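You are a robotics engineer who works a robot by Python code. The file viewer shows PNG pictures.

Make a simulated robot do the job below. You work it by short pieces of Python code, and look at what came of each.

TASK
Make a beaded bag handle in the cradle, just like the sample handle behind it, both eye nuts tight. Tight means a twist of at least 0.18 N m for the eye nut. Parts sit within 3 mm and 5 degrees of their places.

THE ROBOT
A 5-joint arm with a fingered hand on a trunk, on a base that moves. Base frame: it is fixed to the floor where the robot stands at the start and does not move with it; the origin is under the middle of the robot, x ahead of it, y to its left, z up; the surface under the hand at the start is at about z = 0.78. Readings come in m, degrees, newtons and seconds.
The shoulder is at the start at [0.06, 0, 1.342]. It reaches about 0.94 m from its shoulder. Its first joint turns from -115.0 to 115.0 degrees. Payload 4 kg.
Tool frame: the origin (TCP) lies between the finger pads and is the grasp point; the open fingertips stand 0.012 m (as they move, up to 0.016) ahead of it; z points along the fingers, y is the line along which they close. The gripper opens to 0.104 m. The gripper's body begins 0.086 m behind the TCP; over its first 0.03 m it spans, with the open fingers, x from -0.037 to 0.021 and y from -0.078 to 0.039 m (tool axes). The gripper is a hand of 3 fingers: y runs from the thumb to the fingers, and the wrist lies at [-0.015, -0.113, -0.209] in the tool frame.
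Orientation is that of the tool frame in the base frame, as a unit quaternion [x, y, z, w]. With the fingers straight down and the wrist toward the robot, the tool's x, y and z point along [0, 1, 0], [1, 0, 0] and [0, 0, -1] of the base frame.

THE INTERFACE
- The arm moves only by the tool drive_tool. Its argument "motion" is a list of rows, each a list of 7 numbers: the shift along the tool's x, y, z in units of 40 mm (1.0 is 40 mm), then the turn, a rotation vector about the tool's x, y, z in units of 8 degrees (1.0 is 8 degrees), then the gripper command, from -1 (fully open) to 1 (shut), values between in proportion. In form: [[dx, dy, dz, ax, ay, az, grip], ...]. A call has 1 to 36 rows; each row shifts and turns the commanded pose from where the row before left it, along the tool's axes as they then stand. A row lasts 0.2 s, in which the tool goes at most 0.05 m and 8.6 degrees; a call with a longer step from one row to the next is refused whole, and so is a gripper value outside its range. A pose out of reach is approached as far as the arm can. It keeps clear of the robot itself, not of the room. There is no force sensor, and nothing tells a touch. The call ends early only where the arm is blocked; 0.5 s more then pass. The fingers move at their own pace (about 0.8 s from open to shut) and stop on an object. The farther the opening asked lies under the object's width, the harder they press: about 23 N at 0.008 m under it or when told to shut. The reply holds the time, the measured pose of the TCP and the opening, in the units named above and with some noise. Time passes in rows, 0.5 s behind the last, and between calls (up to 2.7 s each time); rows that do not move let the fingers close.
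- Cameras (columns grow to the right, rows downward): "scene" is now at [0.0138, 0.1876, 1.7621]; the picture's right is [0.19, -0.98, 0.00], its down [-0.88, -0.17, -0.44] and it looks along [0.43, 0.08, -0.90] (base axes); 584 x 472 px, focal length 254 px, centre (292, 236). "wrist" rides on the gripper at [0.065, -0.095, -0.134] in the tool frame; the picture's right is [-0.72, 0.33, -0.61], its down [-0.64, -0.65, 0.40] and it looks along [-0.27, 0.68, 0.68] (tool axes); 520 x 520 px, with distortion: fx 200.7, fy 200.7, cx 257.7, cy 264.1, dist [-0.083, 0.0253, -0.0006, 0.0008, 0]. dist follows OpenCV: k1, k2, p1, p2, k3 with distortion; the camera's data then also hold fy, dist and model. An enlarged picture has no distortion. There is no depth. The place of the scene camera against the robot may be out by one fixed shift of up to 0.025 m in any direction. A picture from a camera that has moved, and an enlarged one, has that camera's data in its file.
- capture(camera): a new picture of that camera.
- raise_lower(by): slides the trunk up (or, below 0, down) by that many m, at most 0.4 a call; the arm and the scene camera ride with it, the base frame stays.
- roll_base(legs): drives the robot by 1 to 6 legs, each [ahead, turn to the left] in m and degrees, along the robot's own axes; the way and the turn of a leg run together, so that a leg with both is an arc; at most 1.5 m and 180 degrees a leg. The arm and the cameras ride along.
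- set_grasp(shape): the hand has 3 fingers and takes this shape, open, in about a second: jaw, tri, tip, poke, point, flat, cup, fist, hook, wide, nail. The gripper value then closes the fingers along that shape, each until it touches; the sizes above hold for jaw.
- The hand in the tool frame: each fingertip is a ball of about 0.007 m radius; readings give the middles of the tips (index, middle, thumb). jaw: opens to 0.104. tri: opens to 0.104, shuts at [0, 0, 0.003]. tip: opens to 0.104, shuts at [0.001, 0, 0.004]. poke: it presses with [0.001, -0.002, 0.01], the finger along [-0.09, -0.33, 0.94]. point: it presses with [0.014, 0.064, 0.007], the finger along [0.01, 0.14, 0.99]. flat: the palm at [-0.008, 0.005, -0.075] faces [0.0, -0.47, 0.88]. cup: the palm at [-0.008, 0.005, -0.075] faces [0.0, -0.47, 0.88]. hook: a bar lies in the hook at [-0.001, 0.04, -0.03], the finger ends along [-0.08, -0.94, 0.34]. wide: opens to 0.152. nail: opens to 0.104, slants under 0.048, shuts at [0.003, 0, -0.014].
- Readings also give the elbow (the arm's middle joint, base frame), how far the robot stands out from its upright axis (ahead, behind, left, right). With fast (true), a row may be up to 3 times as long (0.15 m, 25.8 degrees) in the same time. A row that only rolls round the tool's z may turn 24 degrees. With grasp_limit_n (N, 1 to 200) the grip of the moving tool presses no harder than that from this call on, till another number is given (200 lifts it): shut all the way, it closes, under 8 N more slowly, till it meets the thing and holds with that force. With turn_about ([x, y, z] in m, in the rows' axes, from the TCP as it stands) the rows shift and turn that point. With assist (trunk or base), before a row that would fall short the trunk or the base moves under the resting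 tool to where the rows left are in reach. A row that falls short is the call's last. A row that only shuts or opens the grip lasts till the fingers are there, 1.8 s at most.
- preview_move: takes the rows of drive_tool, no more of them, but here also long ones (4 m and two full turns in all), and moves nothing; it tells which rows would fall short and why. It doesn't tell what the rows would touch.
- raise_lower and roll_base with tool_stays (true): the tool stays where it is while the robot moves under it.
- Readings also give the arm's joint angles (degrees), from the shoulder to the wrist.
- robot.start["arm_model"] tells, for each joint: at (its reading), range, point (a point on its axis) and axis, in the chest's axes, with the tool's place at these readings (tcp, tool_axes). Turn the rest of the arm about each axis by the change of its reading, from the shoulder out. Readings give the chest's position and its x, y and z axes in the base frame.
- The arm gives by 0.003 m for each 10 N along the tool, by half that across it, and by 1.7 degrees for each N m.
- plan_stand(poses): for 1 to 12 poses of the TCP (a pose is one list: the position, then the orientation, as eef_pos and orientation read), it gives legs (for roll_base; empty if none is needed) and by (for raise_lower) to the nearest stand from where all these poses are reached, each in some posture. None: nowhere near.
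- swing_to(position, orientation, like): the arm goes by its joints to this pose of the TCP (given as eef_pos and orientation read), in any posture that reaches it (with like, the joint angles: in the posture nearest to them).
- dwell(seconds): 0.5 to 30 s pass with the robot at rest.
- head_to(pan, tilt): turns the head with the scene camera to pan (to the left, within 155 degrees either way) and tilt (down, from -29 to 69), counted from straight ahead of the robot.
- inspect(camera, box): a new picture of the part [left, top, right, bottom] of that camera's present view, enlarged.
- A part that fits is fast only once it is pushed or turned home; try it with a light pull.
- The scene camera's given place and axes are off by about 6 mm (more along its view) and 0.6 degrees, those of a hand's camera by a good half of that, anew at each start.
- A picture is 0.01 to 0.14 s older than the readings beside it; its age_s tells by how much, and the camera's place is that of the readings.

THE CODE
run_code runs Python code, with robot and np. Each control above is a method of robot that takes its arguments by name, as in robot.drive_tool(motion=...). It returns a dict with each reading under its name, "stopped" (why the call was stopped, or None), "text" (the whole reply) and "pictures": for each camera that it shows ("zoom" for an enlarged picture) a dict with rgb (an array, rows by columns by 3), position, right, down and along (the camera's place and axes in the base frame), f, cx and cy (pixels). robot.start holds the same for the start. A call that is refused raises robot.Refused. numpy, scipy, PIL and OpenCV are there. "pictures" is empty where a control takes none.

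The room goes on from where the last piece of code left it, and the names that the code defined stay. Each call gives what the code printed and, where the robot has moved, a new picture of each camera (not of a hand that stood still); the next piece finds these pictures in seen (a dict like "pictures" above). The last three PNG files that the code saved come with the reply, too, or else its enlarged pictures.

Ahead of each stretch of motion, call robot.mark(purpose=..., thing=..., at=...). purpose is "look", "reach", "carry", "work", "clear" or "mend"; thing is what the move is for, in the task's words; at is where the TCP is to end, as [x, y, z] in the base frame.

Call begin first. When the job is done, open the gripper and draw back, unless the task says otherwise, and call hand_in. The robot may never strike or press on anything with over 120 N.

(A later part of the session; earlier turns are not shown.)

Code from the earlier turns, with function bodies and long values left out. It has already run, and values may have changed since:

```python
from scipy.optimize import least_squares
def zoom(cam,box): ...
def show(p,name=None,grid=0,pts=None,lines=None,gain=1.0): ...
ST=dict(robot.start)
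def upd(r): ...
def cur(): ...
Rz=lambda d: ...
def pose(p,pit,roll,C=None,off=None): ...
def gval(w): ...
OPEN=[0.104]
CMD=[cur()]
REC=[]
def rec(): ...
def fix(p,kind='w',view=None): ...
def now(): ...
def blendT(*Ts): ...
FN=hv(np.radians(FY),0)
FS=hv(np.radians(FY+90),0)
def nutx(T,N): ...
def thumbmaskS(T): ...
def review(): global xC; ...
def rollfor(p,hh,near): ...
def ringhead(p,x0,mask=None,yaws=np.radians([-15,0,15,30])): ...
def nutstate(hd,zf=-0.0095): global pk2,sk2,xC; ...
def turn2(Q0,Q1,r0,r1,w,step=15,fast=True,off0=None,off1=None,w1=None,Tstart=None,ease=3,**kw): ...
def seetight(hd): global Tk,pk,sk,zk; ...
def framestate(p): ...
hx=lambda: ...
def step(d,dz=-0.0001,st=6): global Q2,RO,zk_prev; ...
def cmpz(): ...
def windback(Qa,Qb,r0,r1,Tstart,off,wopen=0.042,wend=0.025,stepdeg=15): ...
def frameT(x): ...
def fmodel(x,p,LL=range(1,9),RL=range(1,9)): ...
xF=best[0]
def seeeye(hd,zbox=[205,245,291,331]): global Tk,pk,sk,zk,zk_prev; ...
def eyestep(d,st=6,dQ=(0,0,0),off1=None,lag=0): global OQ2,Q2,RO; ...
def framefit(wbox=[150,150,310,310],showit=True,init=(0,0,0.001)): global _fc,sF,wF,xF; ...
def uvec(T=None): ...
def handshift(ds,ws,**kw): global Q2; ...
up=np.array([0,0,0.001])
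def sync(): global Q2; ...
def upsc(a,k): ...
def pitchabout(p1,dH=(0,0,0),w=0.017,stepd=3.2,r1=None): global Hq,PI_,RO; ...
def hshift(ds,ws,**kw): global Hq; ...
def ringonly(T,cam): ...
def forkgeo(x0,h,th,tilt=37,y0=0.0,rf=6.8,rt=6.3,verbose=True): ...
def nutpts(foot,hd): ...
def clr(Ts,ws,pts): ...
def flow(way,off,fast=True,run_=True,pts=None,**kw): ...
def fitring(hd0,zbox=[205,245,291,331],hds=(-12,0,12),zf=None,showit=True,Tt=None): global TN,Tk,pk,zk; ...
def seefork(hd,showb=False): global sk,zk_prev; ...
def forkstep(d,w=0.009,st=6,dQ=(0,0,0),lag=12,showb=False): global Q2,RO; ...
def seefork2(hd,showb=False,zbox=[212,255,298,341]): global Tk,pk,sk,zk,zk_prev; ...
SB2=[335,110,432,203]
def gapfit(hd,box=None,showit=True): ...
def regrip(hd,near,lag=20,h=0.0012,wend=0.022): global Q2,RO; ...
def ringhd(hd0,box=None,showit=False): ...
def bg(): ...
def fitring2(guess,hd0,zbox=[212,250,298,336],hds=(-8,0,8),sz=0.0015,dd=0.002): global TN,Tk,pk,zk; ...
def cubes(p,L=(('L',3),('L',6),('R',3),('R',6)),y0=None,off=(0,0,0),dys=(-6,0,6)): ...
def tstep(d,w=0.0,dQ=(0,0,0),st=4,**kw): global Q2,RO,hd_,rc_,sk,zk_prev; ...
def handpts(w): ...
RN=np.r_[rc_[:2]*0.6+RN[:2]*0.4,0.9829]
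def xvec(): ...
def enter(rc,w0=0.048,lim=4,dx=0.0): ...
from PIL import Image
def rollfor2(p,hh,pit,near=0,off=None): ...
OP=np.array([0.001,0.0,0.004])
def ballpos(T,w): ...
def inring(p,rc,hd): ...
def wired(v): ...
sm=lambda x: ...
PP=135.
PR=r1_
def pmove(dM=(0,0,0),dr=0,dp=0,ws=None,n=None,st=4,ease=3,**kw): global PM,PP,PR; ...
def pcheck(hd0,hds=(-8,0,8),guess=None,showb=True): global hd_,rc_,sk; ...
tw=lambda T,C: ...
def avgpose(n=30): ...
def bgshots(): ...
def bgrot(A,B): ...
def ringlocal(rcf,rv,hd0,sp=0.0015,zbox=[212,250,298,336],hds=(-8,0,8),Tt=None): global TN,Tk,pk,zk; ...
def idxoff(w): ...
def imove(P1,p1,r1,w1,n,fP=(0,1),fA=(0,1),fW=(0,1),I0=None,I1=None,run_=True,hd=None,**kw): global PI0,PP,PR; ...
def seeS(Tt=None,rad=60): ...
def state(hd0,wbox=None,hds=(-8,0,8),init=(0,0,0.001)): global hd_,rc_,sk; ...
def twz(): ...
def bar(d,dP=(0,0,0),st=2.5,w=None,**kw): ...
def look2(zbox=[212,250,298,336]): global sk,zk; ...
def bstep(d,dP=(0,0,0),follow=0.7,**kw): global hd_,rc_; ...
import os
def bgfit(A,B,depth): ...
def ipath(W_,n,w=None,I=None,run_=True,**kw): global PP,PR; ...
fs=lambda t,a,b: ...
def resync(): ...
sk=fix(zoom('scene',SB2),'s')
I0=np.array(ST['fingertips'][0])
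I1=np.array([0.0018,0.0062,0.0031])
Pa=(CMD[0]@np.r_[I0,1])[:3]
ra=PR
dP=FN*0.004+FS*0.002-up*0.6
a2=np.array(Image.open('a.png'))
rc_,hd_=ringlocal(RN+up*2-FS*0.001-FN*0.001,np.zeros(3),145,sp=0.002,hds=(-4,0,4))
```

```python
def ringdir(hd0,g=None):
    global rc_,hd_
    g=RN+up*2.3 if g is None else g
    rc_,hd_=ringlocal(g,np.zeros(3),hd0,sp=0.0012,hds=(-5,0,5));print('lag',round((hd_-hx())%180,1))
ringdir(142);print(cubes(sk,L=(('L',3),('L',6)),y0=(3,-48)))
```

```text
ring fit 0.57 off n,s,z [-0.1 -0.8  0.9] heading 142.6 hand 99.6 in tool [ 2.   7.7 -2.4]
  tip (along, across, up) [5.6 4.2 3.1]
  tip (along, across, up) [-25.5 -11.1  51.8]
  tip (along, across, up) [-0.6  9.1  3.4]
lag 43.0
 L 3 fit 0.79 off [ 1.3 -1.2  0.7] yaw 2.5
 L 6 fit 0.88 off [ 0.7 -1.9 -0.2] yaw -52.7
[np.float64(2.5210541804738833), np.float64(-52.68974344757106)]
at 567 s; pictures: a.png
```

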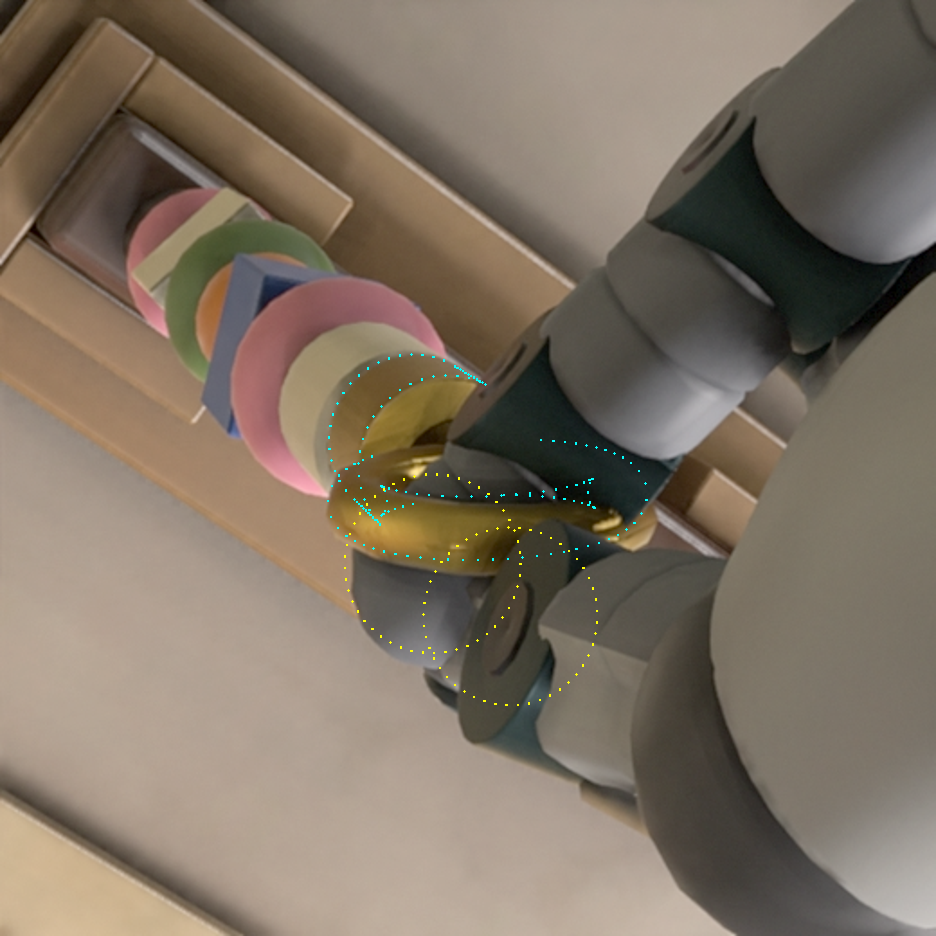

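```python
def bstep(d,dP=(0,0,0),follow=0.8,y0=None,**kw):
    bar(d,dP,**kw);twz();look2();a2=np.array(Image.open('a.png'))
    ringdir(hd_-d*follow);os.replace('a.png','c.png');show(a2,'a')
bstep(10);cy=cubes(sk,L=(('L',3),('L',6)),y0=(0,-60))
```

```text
t 569.2 None open 0.0034 [-4.4, 33.9, 0.0, 83.4, 0.0, 63.1, 19.2] tips [[2.4, -1.2, -0.1], [-6.6, 1.9, -1.1]] cam-cmd [-0.8 -4.9 -4.9] eef-cmd [-1.2 -4.5 -5.6] hx 89.1
lag about z (cam, eef, joints) [0.33, 0.48, 0.44] mean 0.42 roll cmd-read 0.89
frame (right, down mm) L1: [ 2.4 -1. ] L5: [2.8 0.8] R1: [1.6 1.2] R5: [2.5 2. ]
ring fit 0.51 off n,s,z [ 2.9 -0.7  4.3] heading 136.0 hand 89.1 in tool [ 5.4  8.5 -7.3]
  tip (along, across, up) [ 6.7 10.4  0.1]
  tip (along, across, up) [-25.6  -5.3  48.5]
  tip (along, across, up) [-1.7 14.9 -0.9]
lag 46.9
 L 3 fit 0.77 off [ 1.3 -2.2  1.2] yaw 3.5
 L 6 fit 0.89 off [ 0.8 -2.7 -0.2] yaw -56.2
at 569 s; pictures: scene, wrist, c.png, a.png
```

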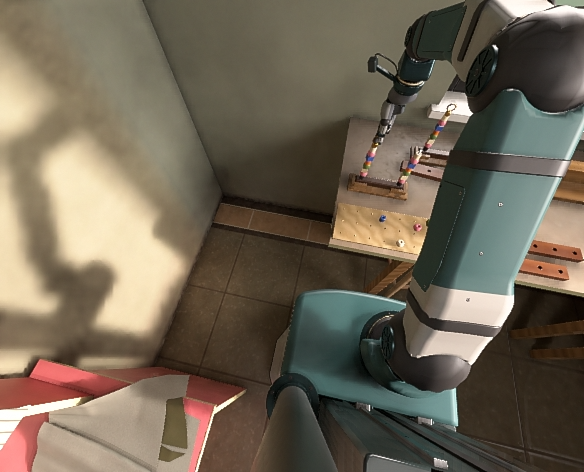

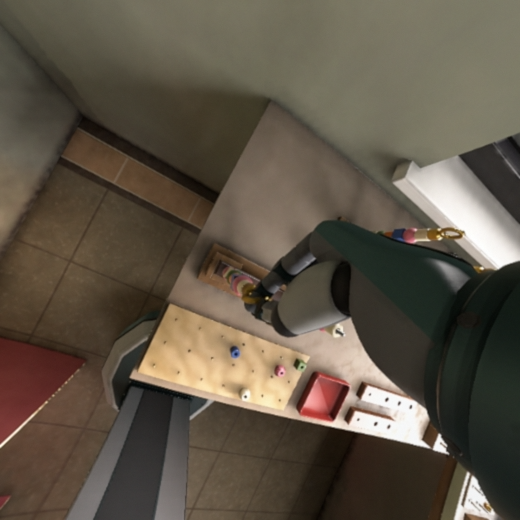

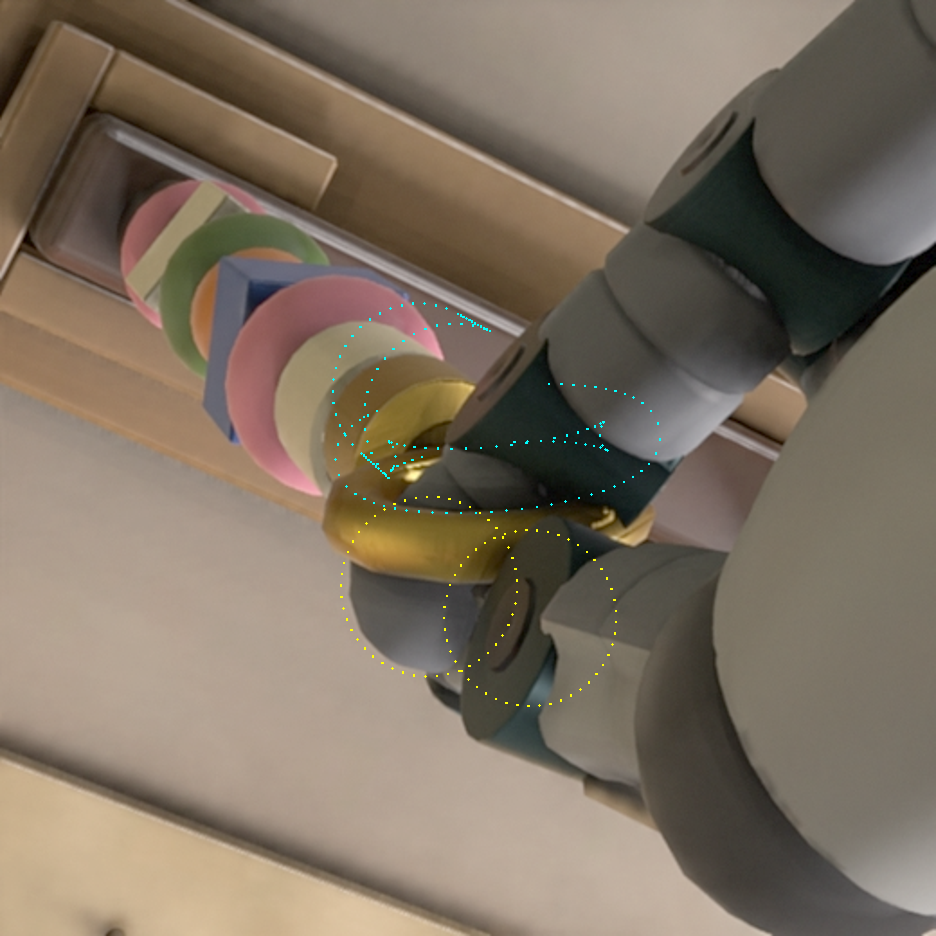

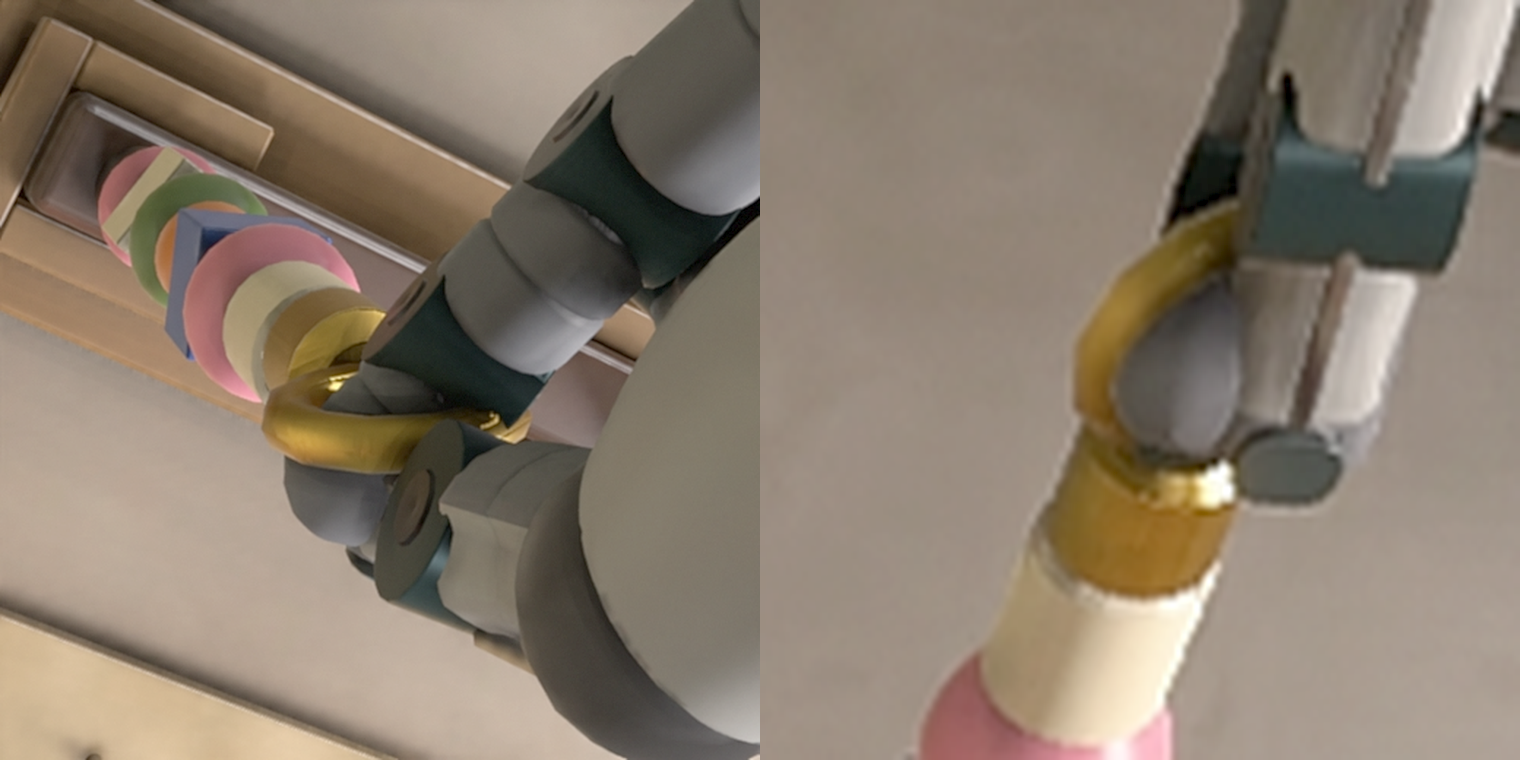

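```python
I0=np.array([0.0026,-0.0005,-0.0003]);I1=np.array([0.0018,0.0115,0.0038]);Pa=(CMD[0]@np.r_[I0,1])[:3];ra=PR;hx0=hx()
uv=lambda dr:Rz(hx0-dr+90)@np.array([1.,0,0])
Pr=Pa-uv(0)*0.0075+FS*0.0015
def W_(t):
    dr=-9*fs(t,0,0.3)-22*fs(t,0.35,0.85);e=0.0075-0.0095*fs(t,0.3,1);Pr_=Pr-FS*0.0015*(1-fs(t,0,0.3))
    return Pr_+uv(dr)*e+up*(1.5*fs(t,0.1,0.3)-2.0*fs(t,0.55,1)),180,ra+dr,(0.0 if t<0.3 else 0.007+0.006*fs(t,0.3,0.55))
robot.mark(purpose='clear',thing='left eye nut',at=(RN+[0,0,0.007]).round(4).tolist())
ipath(W_,14,I=lambda t:I0+(I1-I0)*fs(t,0.2,0.55));twz();look2()
```

```text
t 572.4 None open 0.0118 [-6.2, 35.3, 0.0, 79.3, 0.0, 65.6, -11.1] tips [[1.1, 4.0, 0.8], [-6.4, -3.7, -1.3]] cam-cmd [-0.2 -3.6 -5.8] eef-cmd [-1.8 -4.2 -5.4] hx 121.9
lag about z (cam, eef, joints) [-0.27, -0.36, -0.24] mean -0.29 roll cmd-read 0.19
frame (right, down mm) L1: [ 3.1 -5.3] L5: [ 3.5 -4.8] R1: [ 3.1 -3.5] R5: [ 4.1 -4.1]
at 572 s; pictures: scene, wrist, a.png
```

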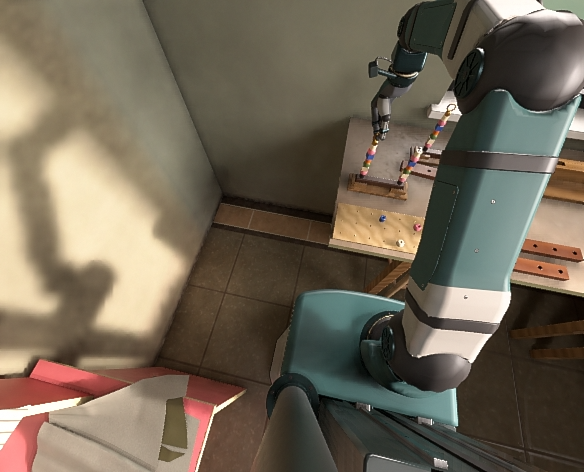

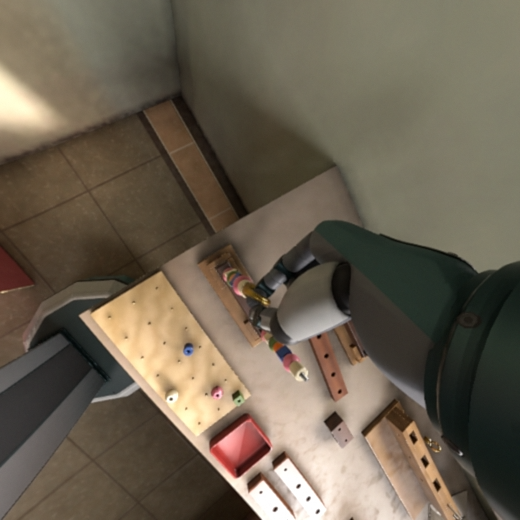

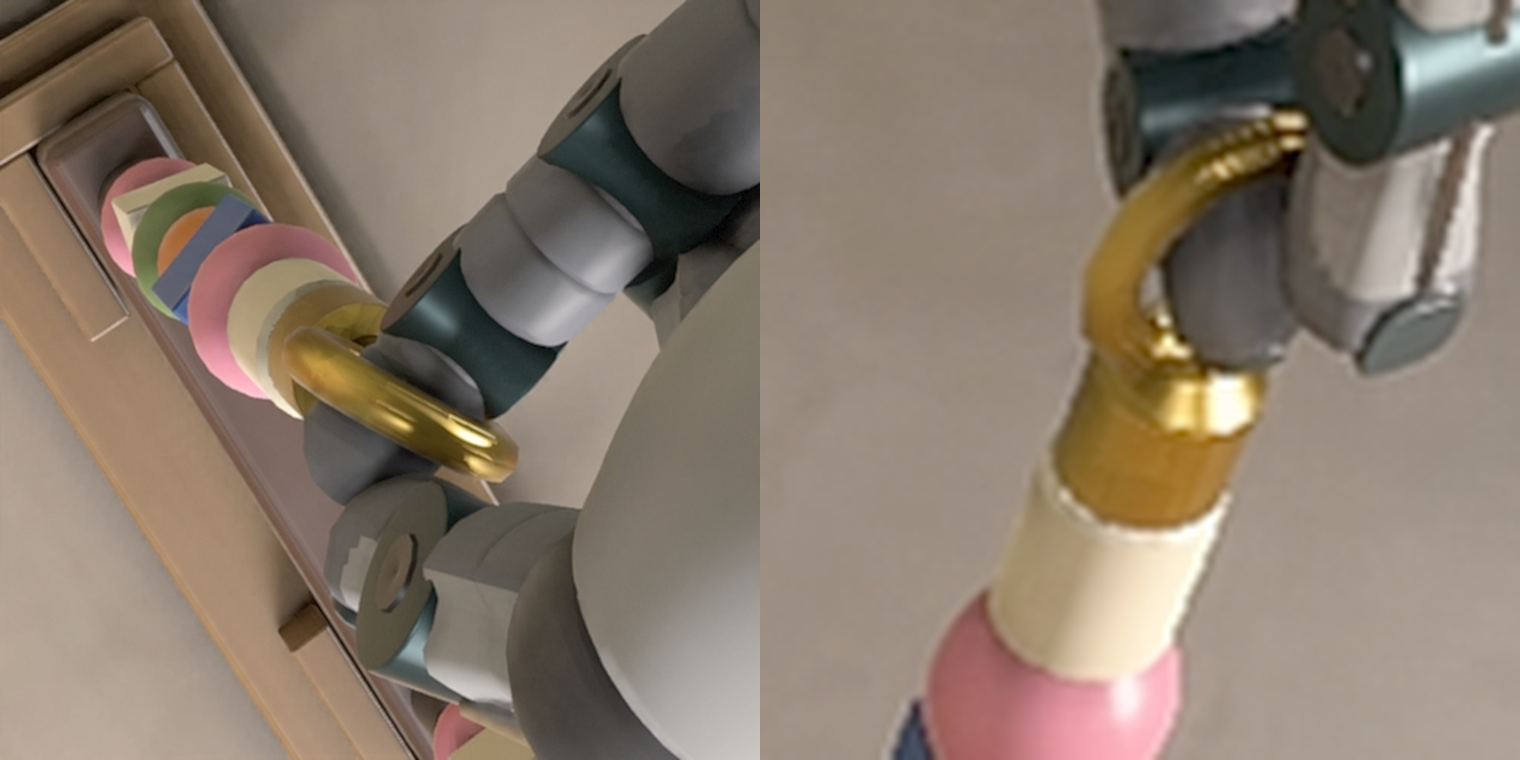

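```python
framefit(wbox=[185,225,345,400],init=(0.001,-0.002,0.007))
b=zoom('scene',[345,160,410,205]);show(np.array(Image.fromarray(b['rgb']).resize((1300,900),Image.LANCZOS)),'b',gain=1.5)
rcf=(frameT(xF)@np.r_[RN+up*1.5,1])[:3];os.replace('a.png','c.png');rc_,hd_=ringlocal(rcf,xF[3:],137,sp=0.003,hds=(-4,0,4))
```

```text
[0.88 0.54] rot n,s,z [ 0.41  0.08 -0.05] tipL [ 1.4 -1.5  5.2] footL [ 1.2 -0.3  5.2] footR [ 1.1 -0.3  4.3]
ring fit 0.57 off n,s,z [ 1.6  1.3 12.1] heading 133.1 hand 121.9 in tool [ 2.5  6.7 -3.9]
  tip (along, across, up) [-0.4  5.2 -2.1]
  tip (along, across, up) [-16.  -22.9  50. ]
  tip (along, across, up) [-6.7 11.5  4.2]
at 572 s; pictures: c.png, b.png, a.png
```

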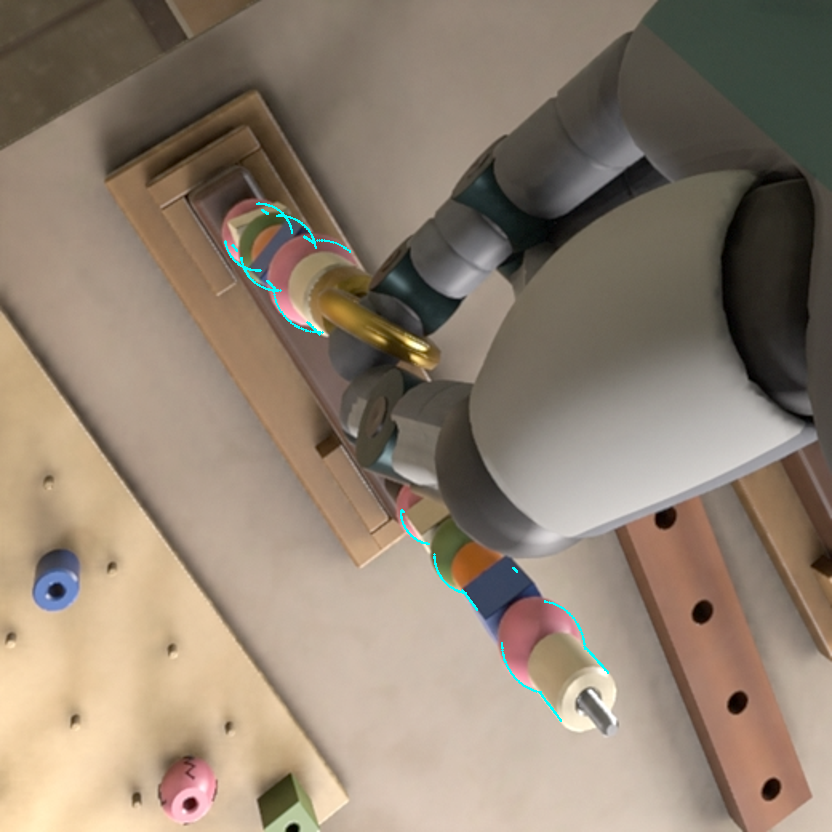

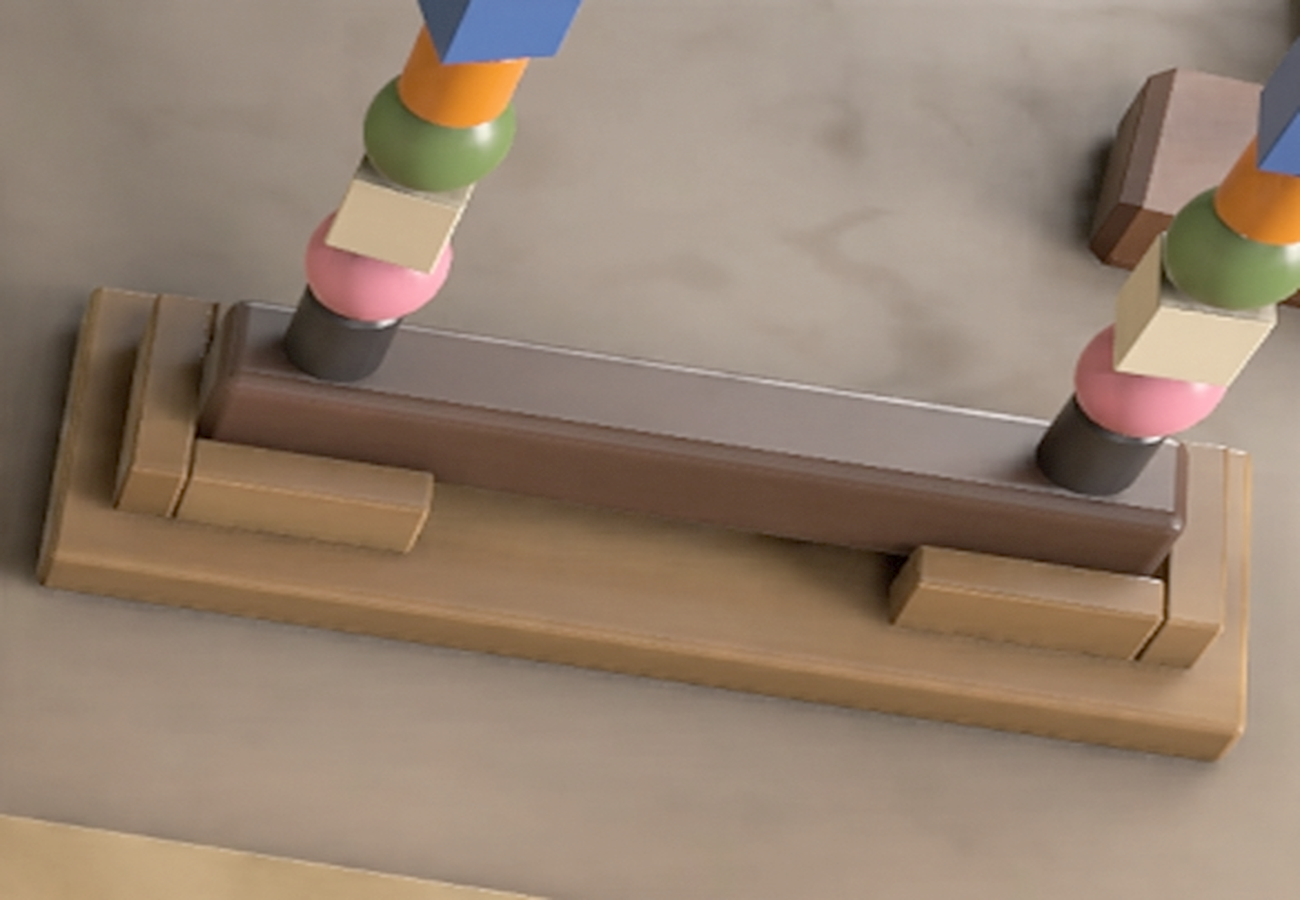

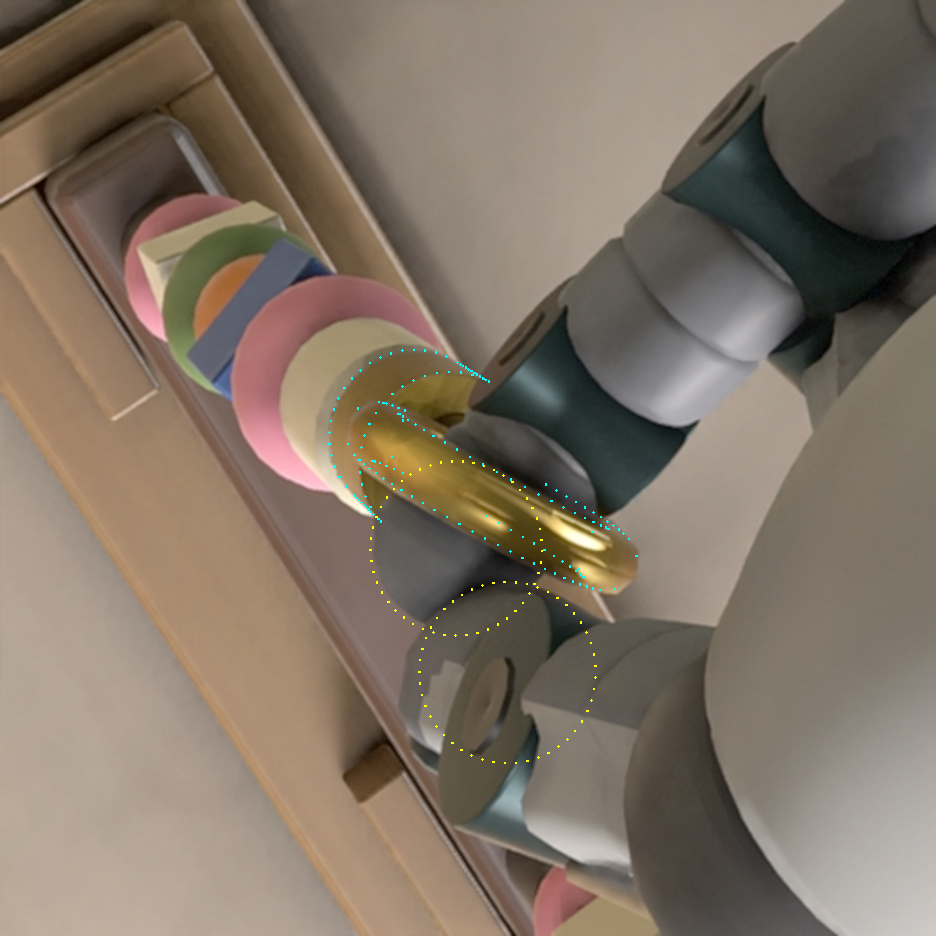

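```python
r=upd(robot.drive_tool(motion=[[0,0,0,0,0,0,gval(w)] for w in (0.016,0.019,0.022)]));OPEN[0]=0.022;Tk=rec()
print(r['t'],r['opening'],r['joint angles'],(np.array(r['fingertips'])*1e3).round(1).tolist(),((Tk[:3,3]-CMD[0][:3,3])*1e3).round(1));look2()
```

```text
573.7 0.0268 [-6.2, 35.2, 0.0, 79.1, 0.0, 65.7, -11.0] [[0.2, 19.5, 3.2], [-9.5, -4.2, -48.3], [0.5, -18.0, 2.9]] [-0.1 -3.7 -1.8]
frame (right, down mm) L1: [ 2.1 -2.6] L5: [ 1.4 -3.2] R1: [ 1.7 -2. ] R5: [ 1. -6.]
at 574 s; pictures: scene, wrist, a.png
```

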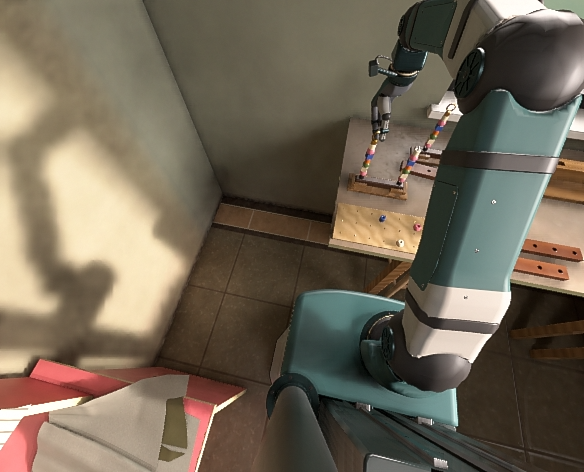

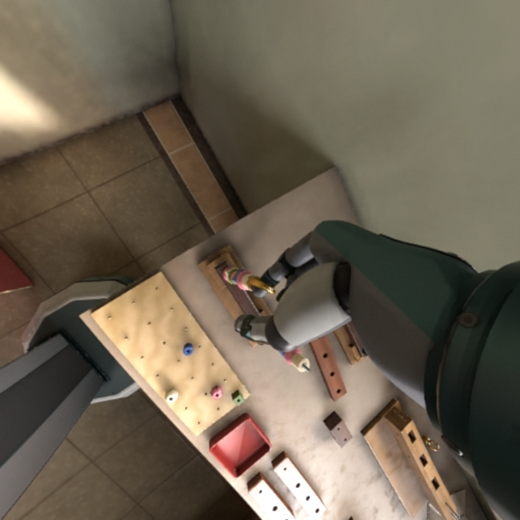

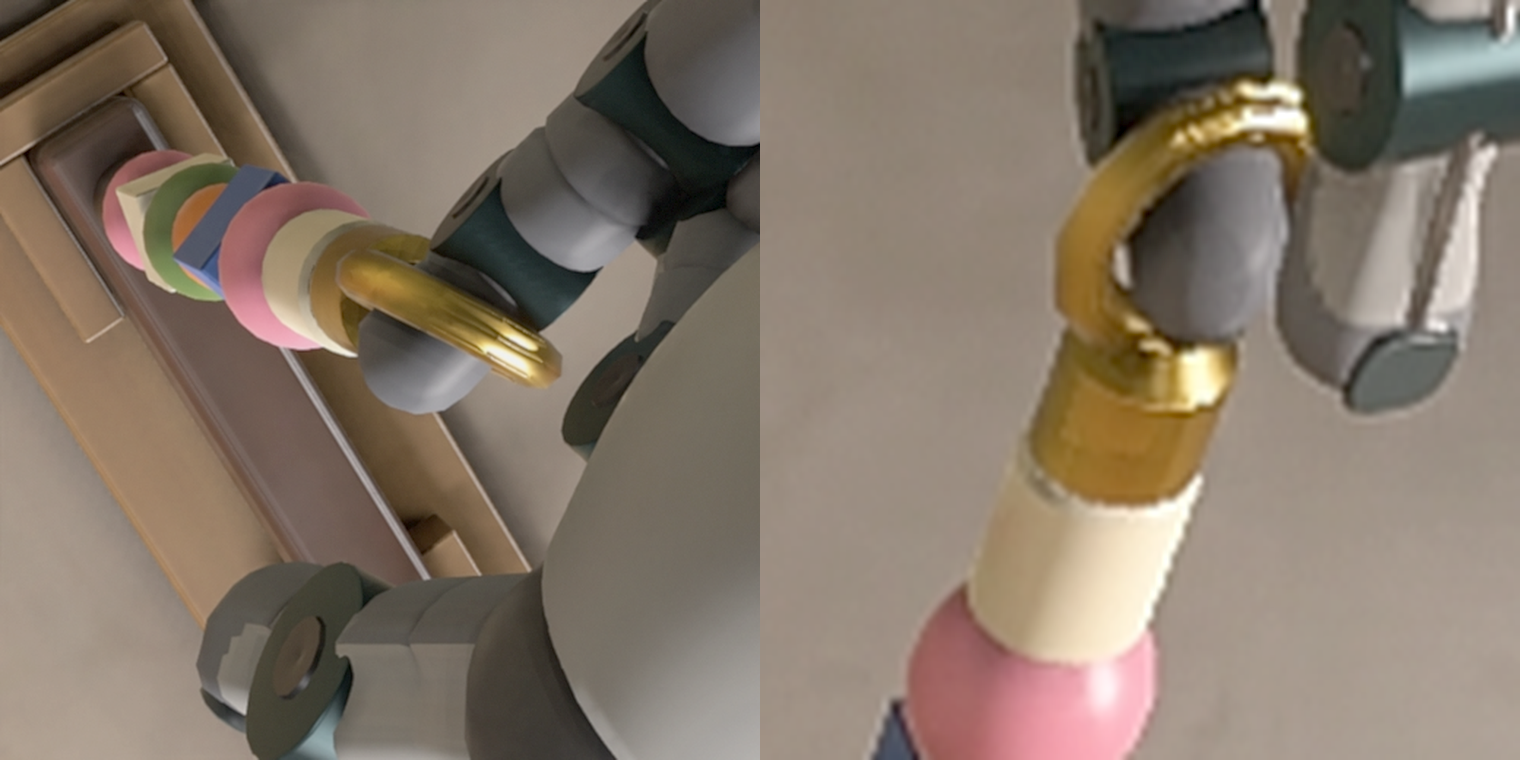

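```python
Pa=(CMD[0]@np.r_[ST['fingertips'][0],1])[:3];ra=PR
ipath(lambda t:(Pa+up*np.interp(t,[0,0.35,1],[0,3.8,5.6]),180,ra,0.022),6);look2()
```

```text
t 575.3 None open 0.0289 [-6.2, 35.1, 0.0, 78.7, 0.0, 66.4, -11.0] tips [[-0.1, 22.6, 3.7], [0.6, -18.5, 3.6]] cam-cmd [-0.2 -2.8 -4.7] eef-cmd [-2.3 -4.8 -5.8] hx 121.8
frame (right, down mm) L1: [ 1.7 -3.1] L5: [ 1.6 -6.1] R1: [ 1.  -1.9] R5: [ 0.6 -6.4]
at 575 s; pictures: scene, wrist, a.png
```

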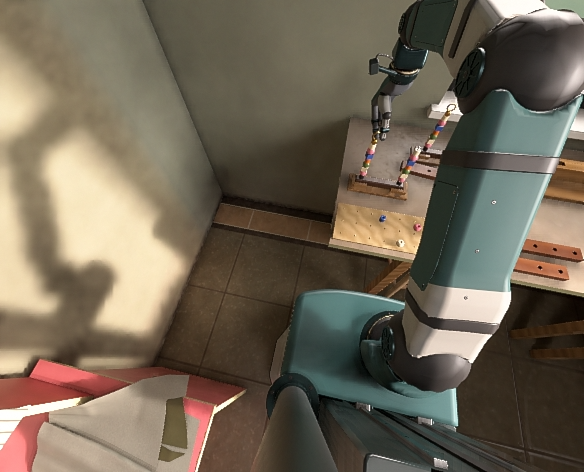

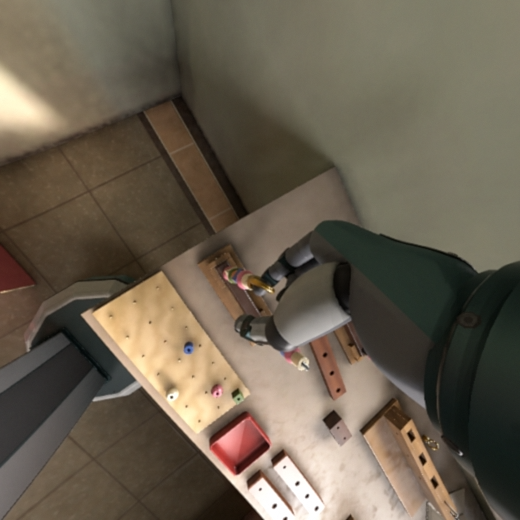

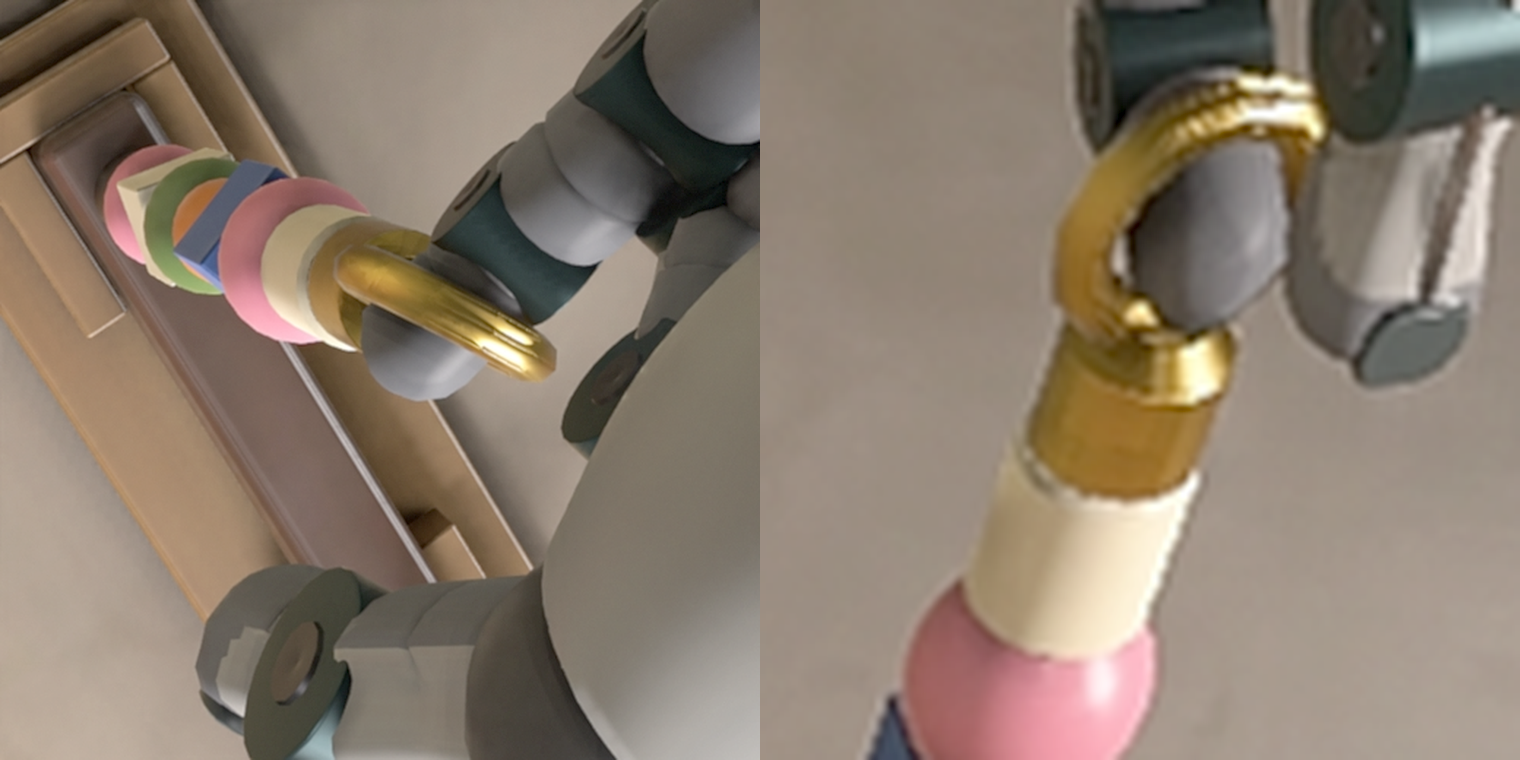

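```python
CMD[0]=pose((CMD[0]@np.r_[OP,1])[:3]+np.array([-0.0008,-0.0038,-0.0053]),PP,PR,off=OP)[0];rec()
framefit(wbox=[185,225,345,400],init=(0.003,0,0.001),showit=False)
rcf=(frameT(xF)@np.r_[RN+up*2,1])[:3];rc_,hd_=ringlocal(rcf,xF[3:],135,sp=0.002,hds=(-4,0,4));sk=fix(zoom('scene',SB2),'s');seeS()
```

```text
[0.83 0.31] rot n,s,z [-0.52  1.93  0.04] tipL [7.7 1.  0.6] footL [ 1.8 -0.6  0.7] footR [ 1.9 -0.6  1.8]
ring fit 0.53 off n,s,z [10.6  1.6  2.3] heading 133.1 hand 121.5 in tool [ 0.4 22.7  2.5]
  tip (along, across, up) [-0.3  0.9 -0.9]
  tip (along, across, up) [-10.3  -4.4  55.7]
  tip (along, across, up) [ 7.1 33.6 22.8]
at 575 s; pictures: a.png, b.png
```

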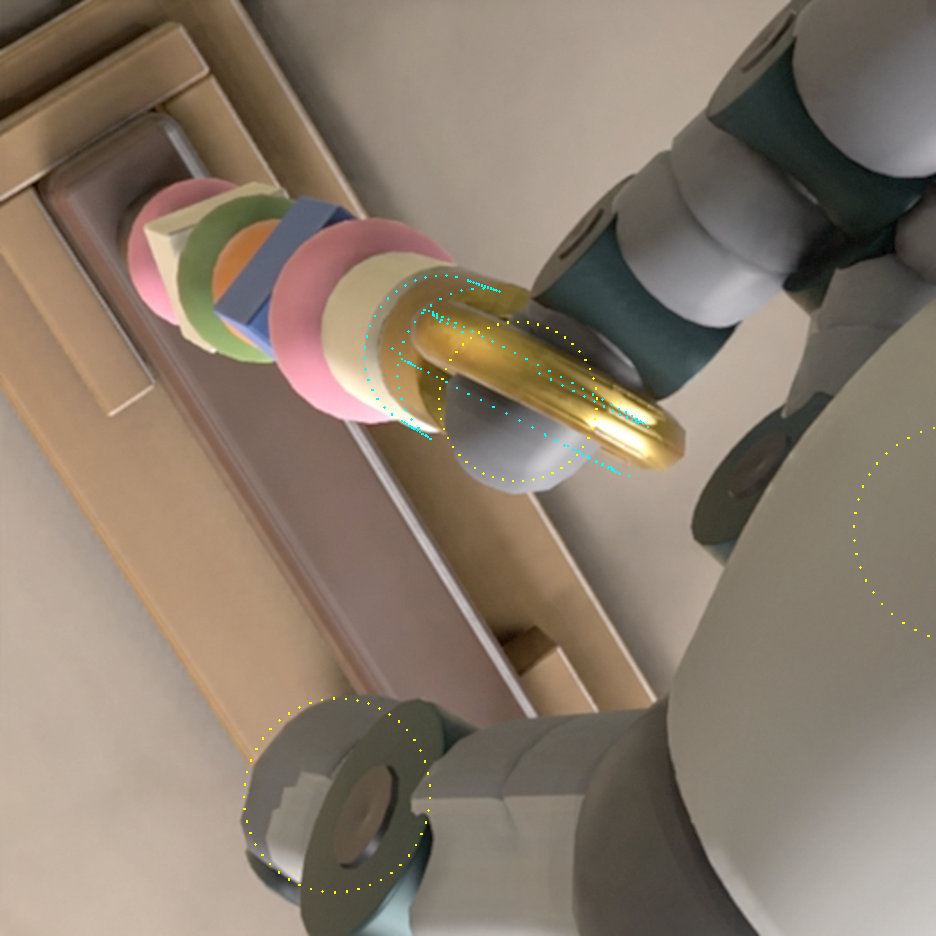

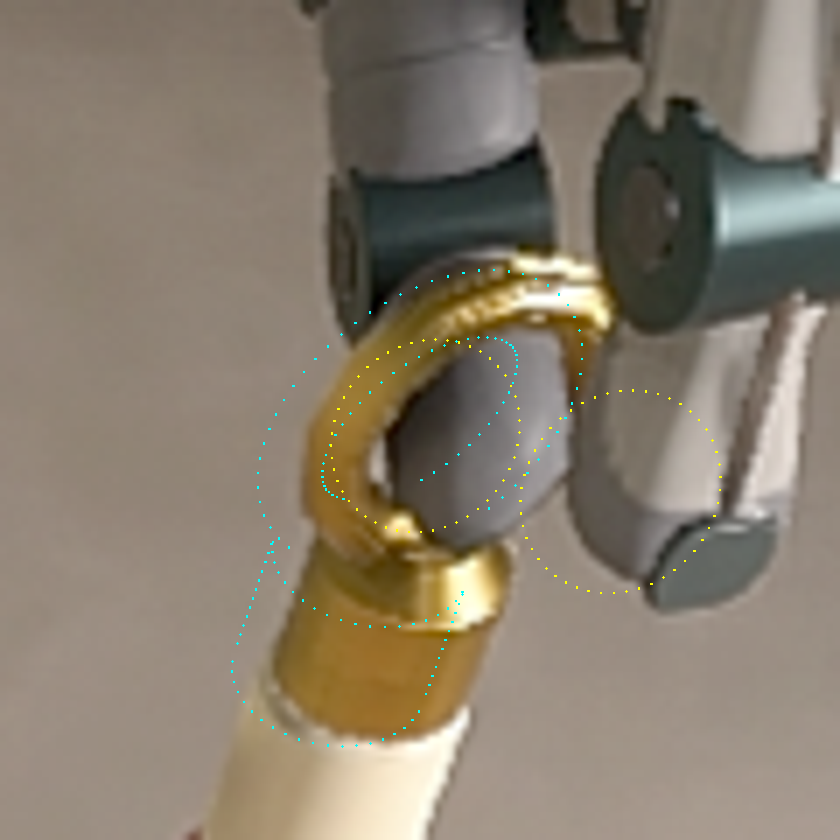

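```python
Pa=(CMD[0]@np.r_[ST['fingertips'][0],1])[:3];ra=PR
ipath(lambda t:(Pa+(FS*0.003-up*0.6)*t,180,ra,0.022),5);look2()
```

```text
t 576.9 None open 0.0249 [-6.6, 35.1, 0.0, 78.8, 0.0, 66.3, -11.2] tips [[0.5, 19.6, 4.0], [0.6, -18.5, 3.6]] cam-cmd [-0.9  0.4 -1. ] eef-cmd [-1.6 -1.4 -0.3] hx 121.8
frame (right, down mm) L1: [ 1.4 -3. ] L5: [-0.2 -2.4] R1: [ 1.6 -3.2] R5: [-0.3 -6.2]
at 577 s; pictures: scene, wrist, a.png
```

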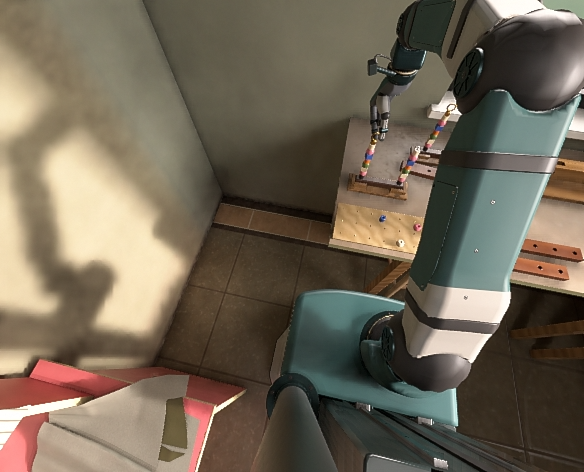

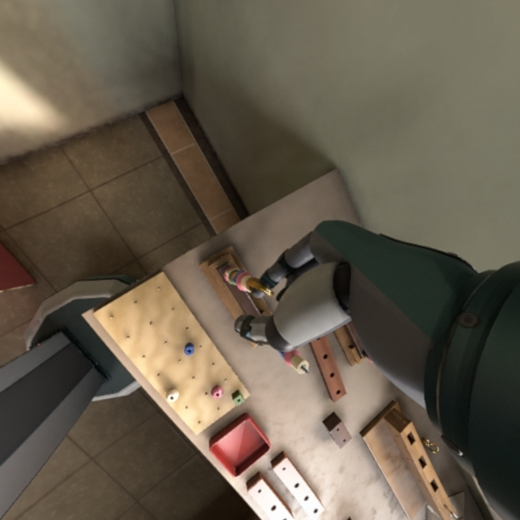

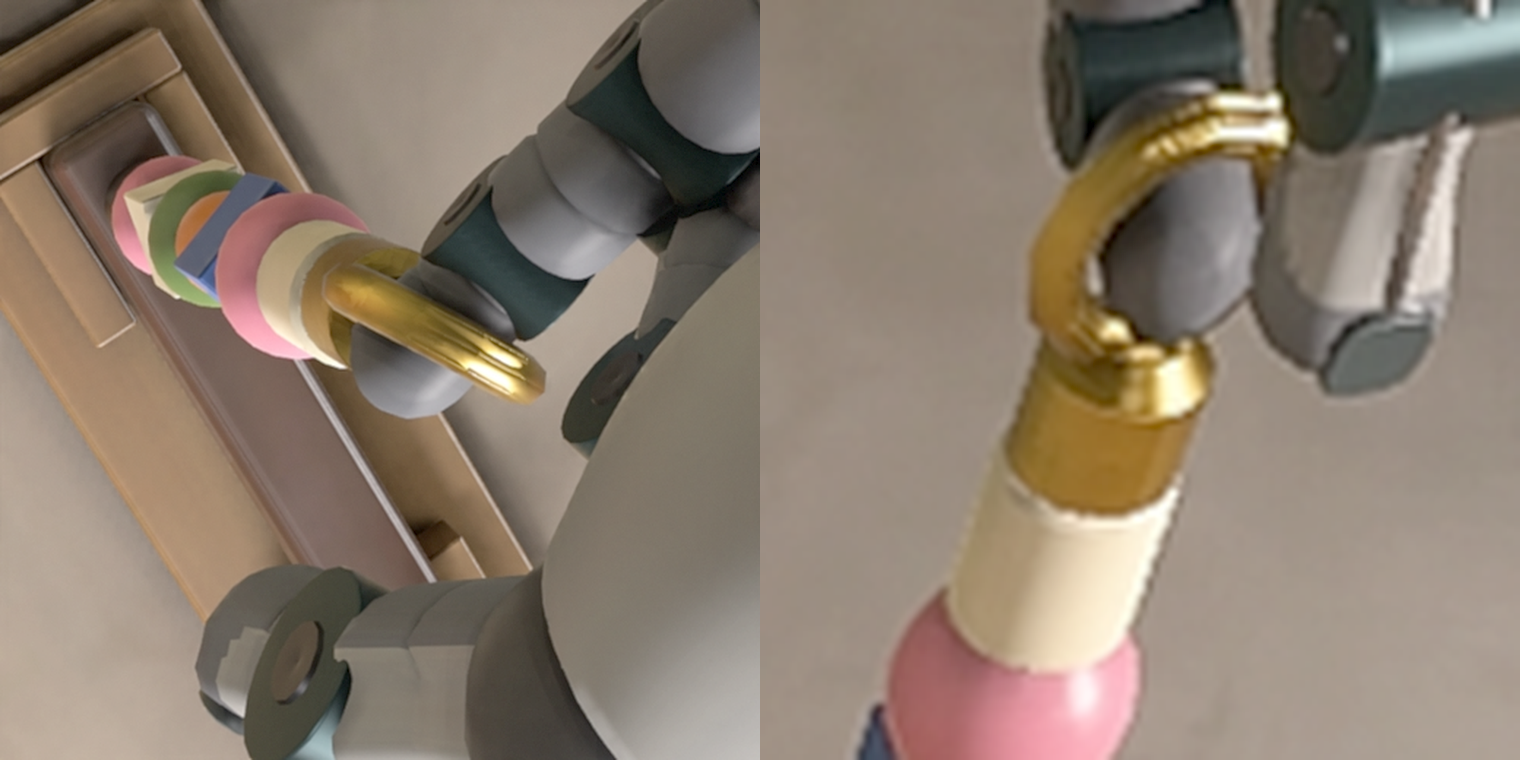

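```python
framefit(wbox=[185,225,345,400],init=(0.002,0.001,0.001),showit=False)
rc_,hd_=ringlocal(RN+FN*0.011+FS*0.003+up*2.5,np.array([-0.015,0.055,0]),134,sp=0.002,hds=(-4,0,4))
I0=np.array(ST['fingertips'][0]);Ir=np.linalg.inv(Tk)@np.r_[rc_,1];Ir=I0+0.0027*np.array([0,0.8,-0.6]);Pa=(CMD[0]@np.r_[Ir,1])[:3]
print(Pa-RN,(rc_-RN)@np.c_[FN,FS,[0,0,1]])
def rollfor3(p,hh,pit,near,off,v=(0,0.8,-0.6)):
    def f(x):
        d=pose(p,pit,x[0],off=off)[0][:3,:3]@np.array(v);return [(np.degrees(np.arctan2(d[1],d[0]))-hh+180)%360-180]
    return least_squares(f,[near]).x[0]
rb=rollfor3(RN,73,198,-50,Ir);T,q,ok=pose(RN,198,rb,off=Ir);print(rb,q,ok,T[:3,:3]@[0,0.8,-0.6])
```

```text
[0.89 0.48] rot n,s,z [-0.91  2.28 -0.23] tipL [ 8.6  2.1 -0.5] footL [ 1.6 -0.6 -0.4] footR [ 1.2 -0.6  1.6]
ring fit 0.81 off n,s,z [9.1 3.3 3.1] heading 132.7 hand 121.8 in tool [-0.7 20.6  1. ]
  tip (along, across, up) [ 1.7  2.3 -1.9]
  tip (along, across, up) [-8.4 -5.3 53.5]
  tip (along, across, up) [ 7.9 32.8 20. ]
[0.0081 0.0062 0.0019] [0.0091 0.0033 0.0031]
-49.232379428558446 [ -8.0014  49.9924  56.3254  91.6822 -49.2324] True [ 0.2862  0.9362 -0.2039]
at 577 s; pictures: a.png
```

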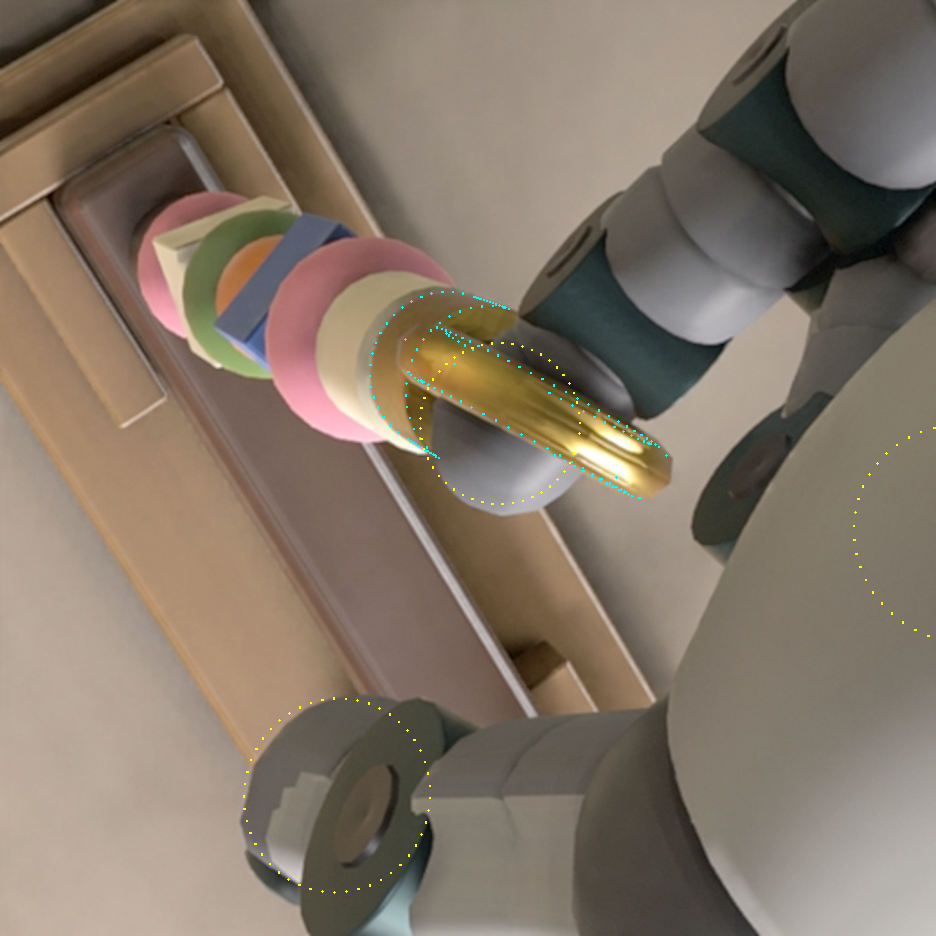

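```python
ra=PR;dP=-FN*0.0085-FS*0.0025-up*0.9
robot.mark(purpose='mend',thing='left eye nut',at=RN.round(4).tolist())
ipath(lambda t:(Pa+dP*fs(t,0,0.6),180+18*fs(t,0.1,1),ra+(rb-ra)*fs(t,0.1,1),0.022),14,I=Ir);look2()
a2=np.array(Image.open('a.png'));ringdir(133);os.replace('a.png','c.png');show(a2,'a')
```

```text
t 580.2 None open 0.0239 [-8.2, 50.0, 0.0, 56.3, 0.0, 91.6, -49.5] tips [[0.5, 19.6, 4.0], [0.6, -18.5, 3.6]] cam-cmd [-0.3  1.7 -0.3] eef-cmd [-1.2  0.3 -1.2] hx 160.3
frame (right, down mm) L1: [ 1.6 -0.1] L5: [1.1 0.8] R1: [1.2 0. ] R5: [ 0.9 -0.1]
ring fit 0.56 off n,s,z [ 0.3 -0.2  1.8] heading 132.7 hand 160.3 in tool [-0.3 19.1  3.7]
  tip (along, across, up) [ 0.9  0.3 -0.3]
  tip (along, across, up) [ -7.2 -29.3  47.5]
  tip (along, across, up) [-16.6  19.3  27.8]
lag 152.4
at 580 s; pictures: scene, wrist, c.png, a.png
```

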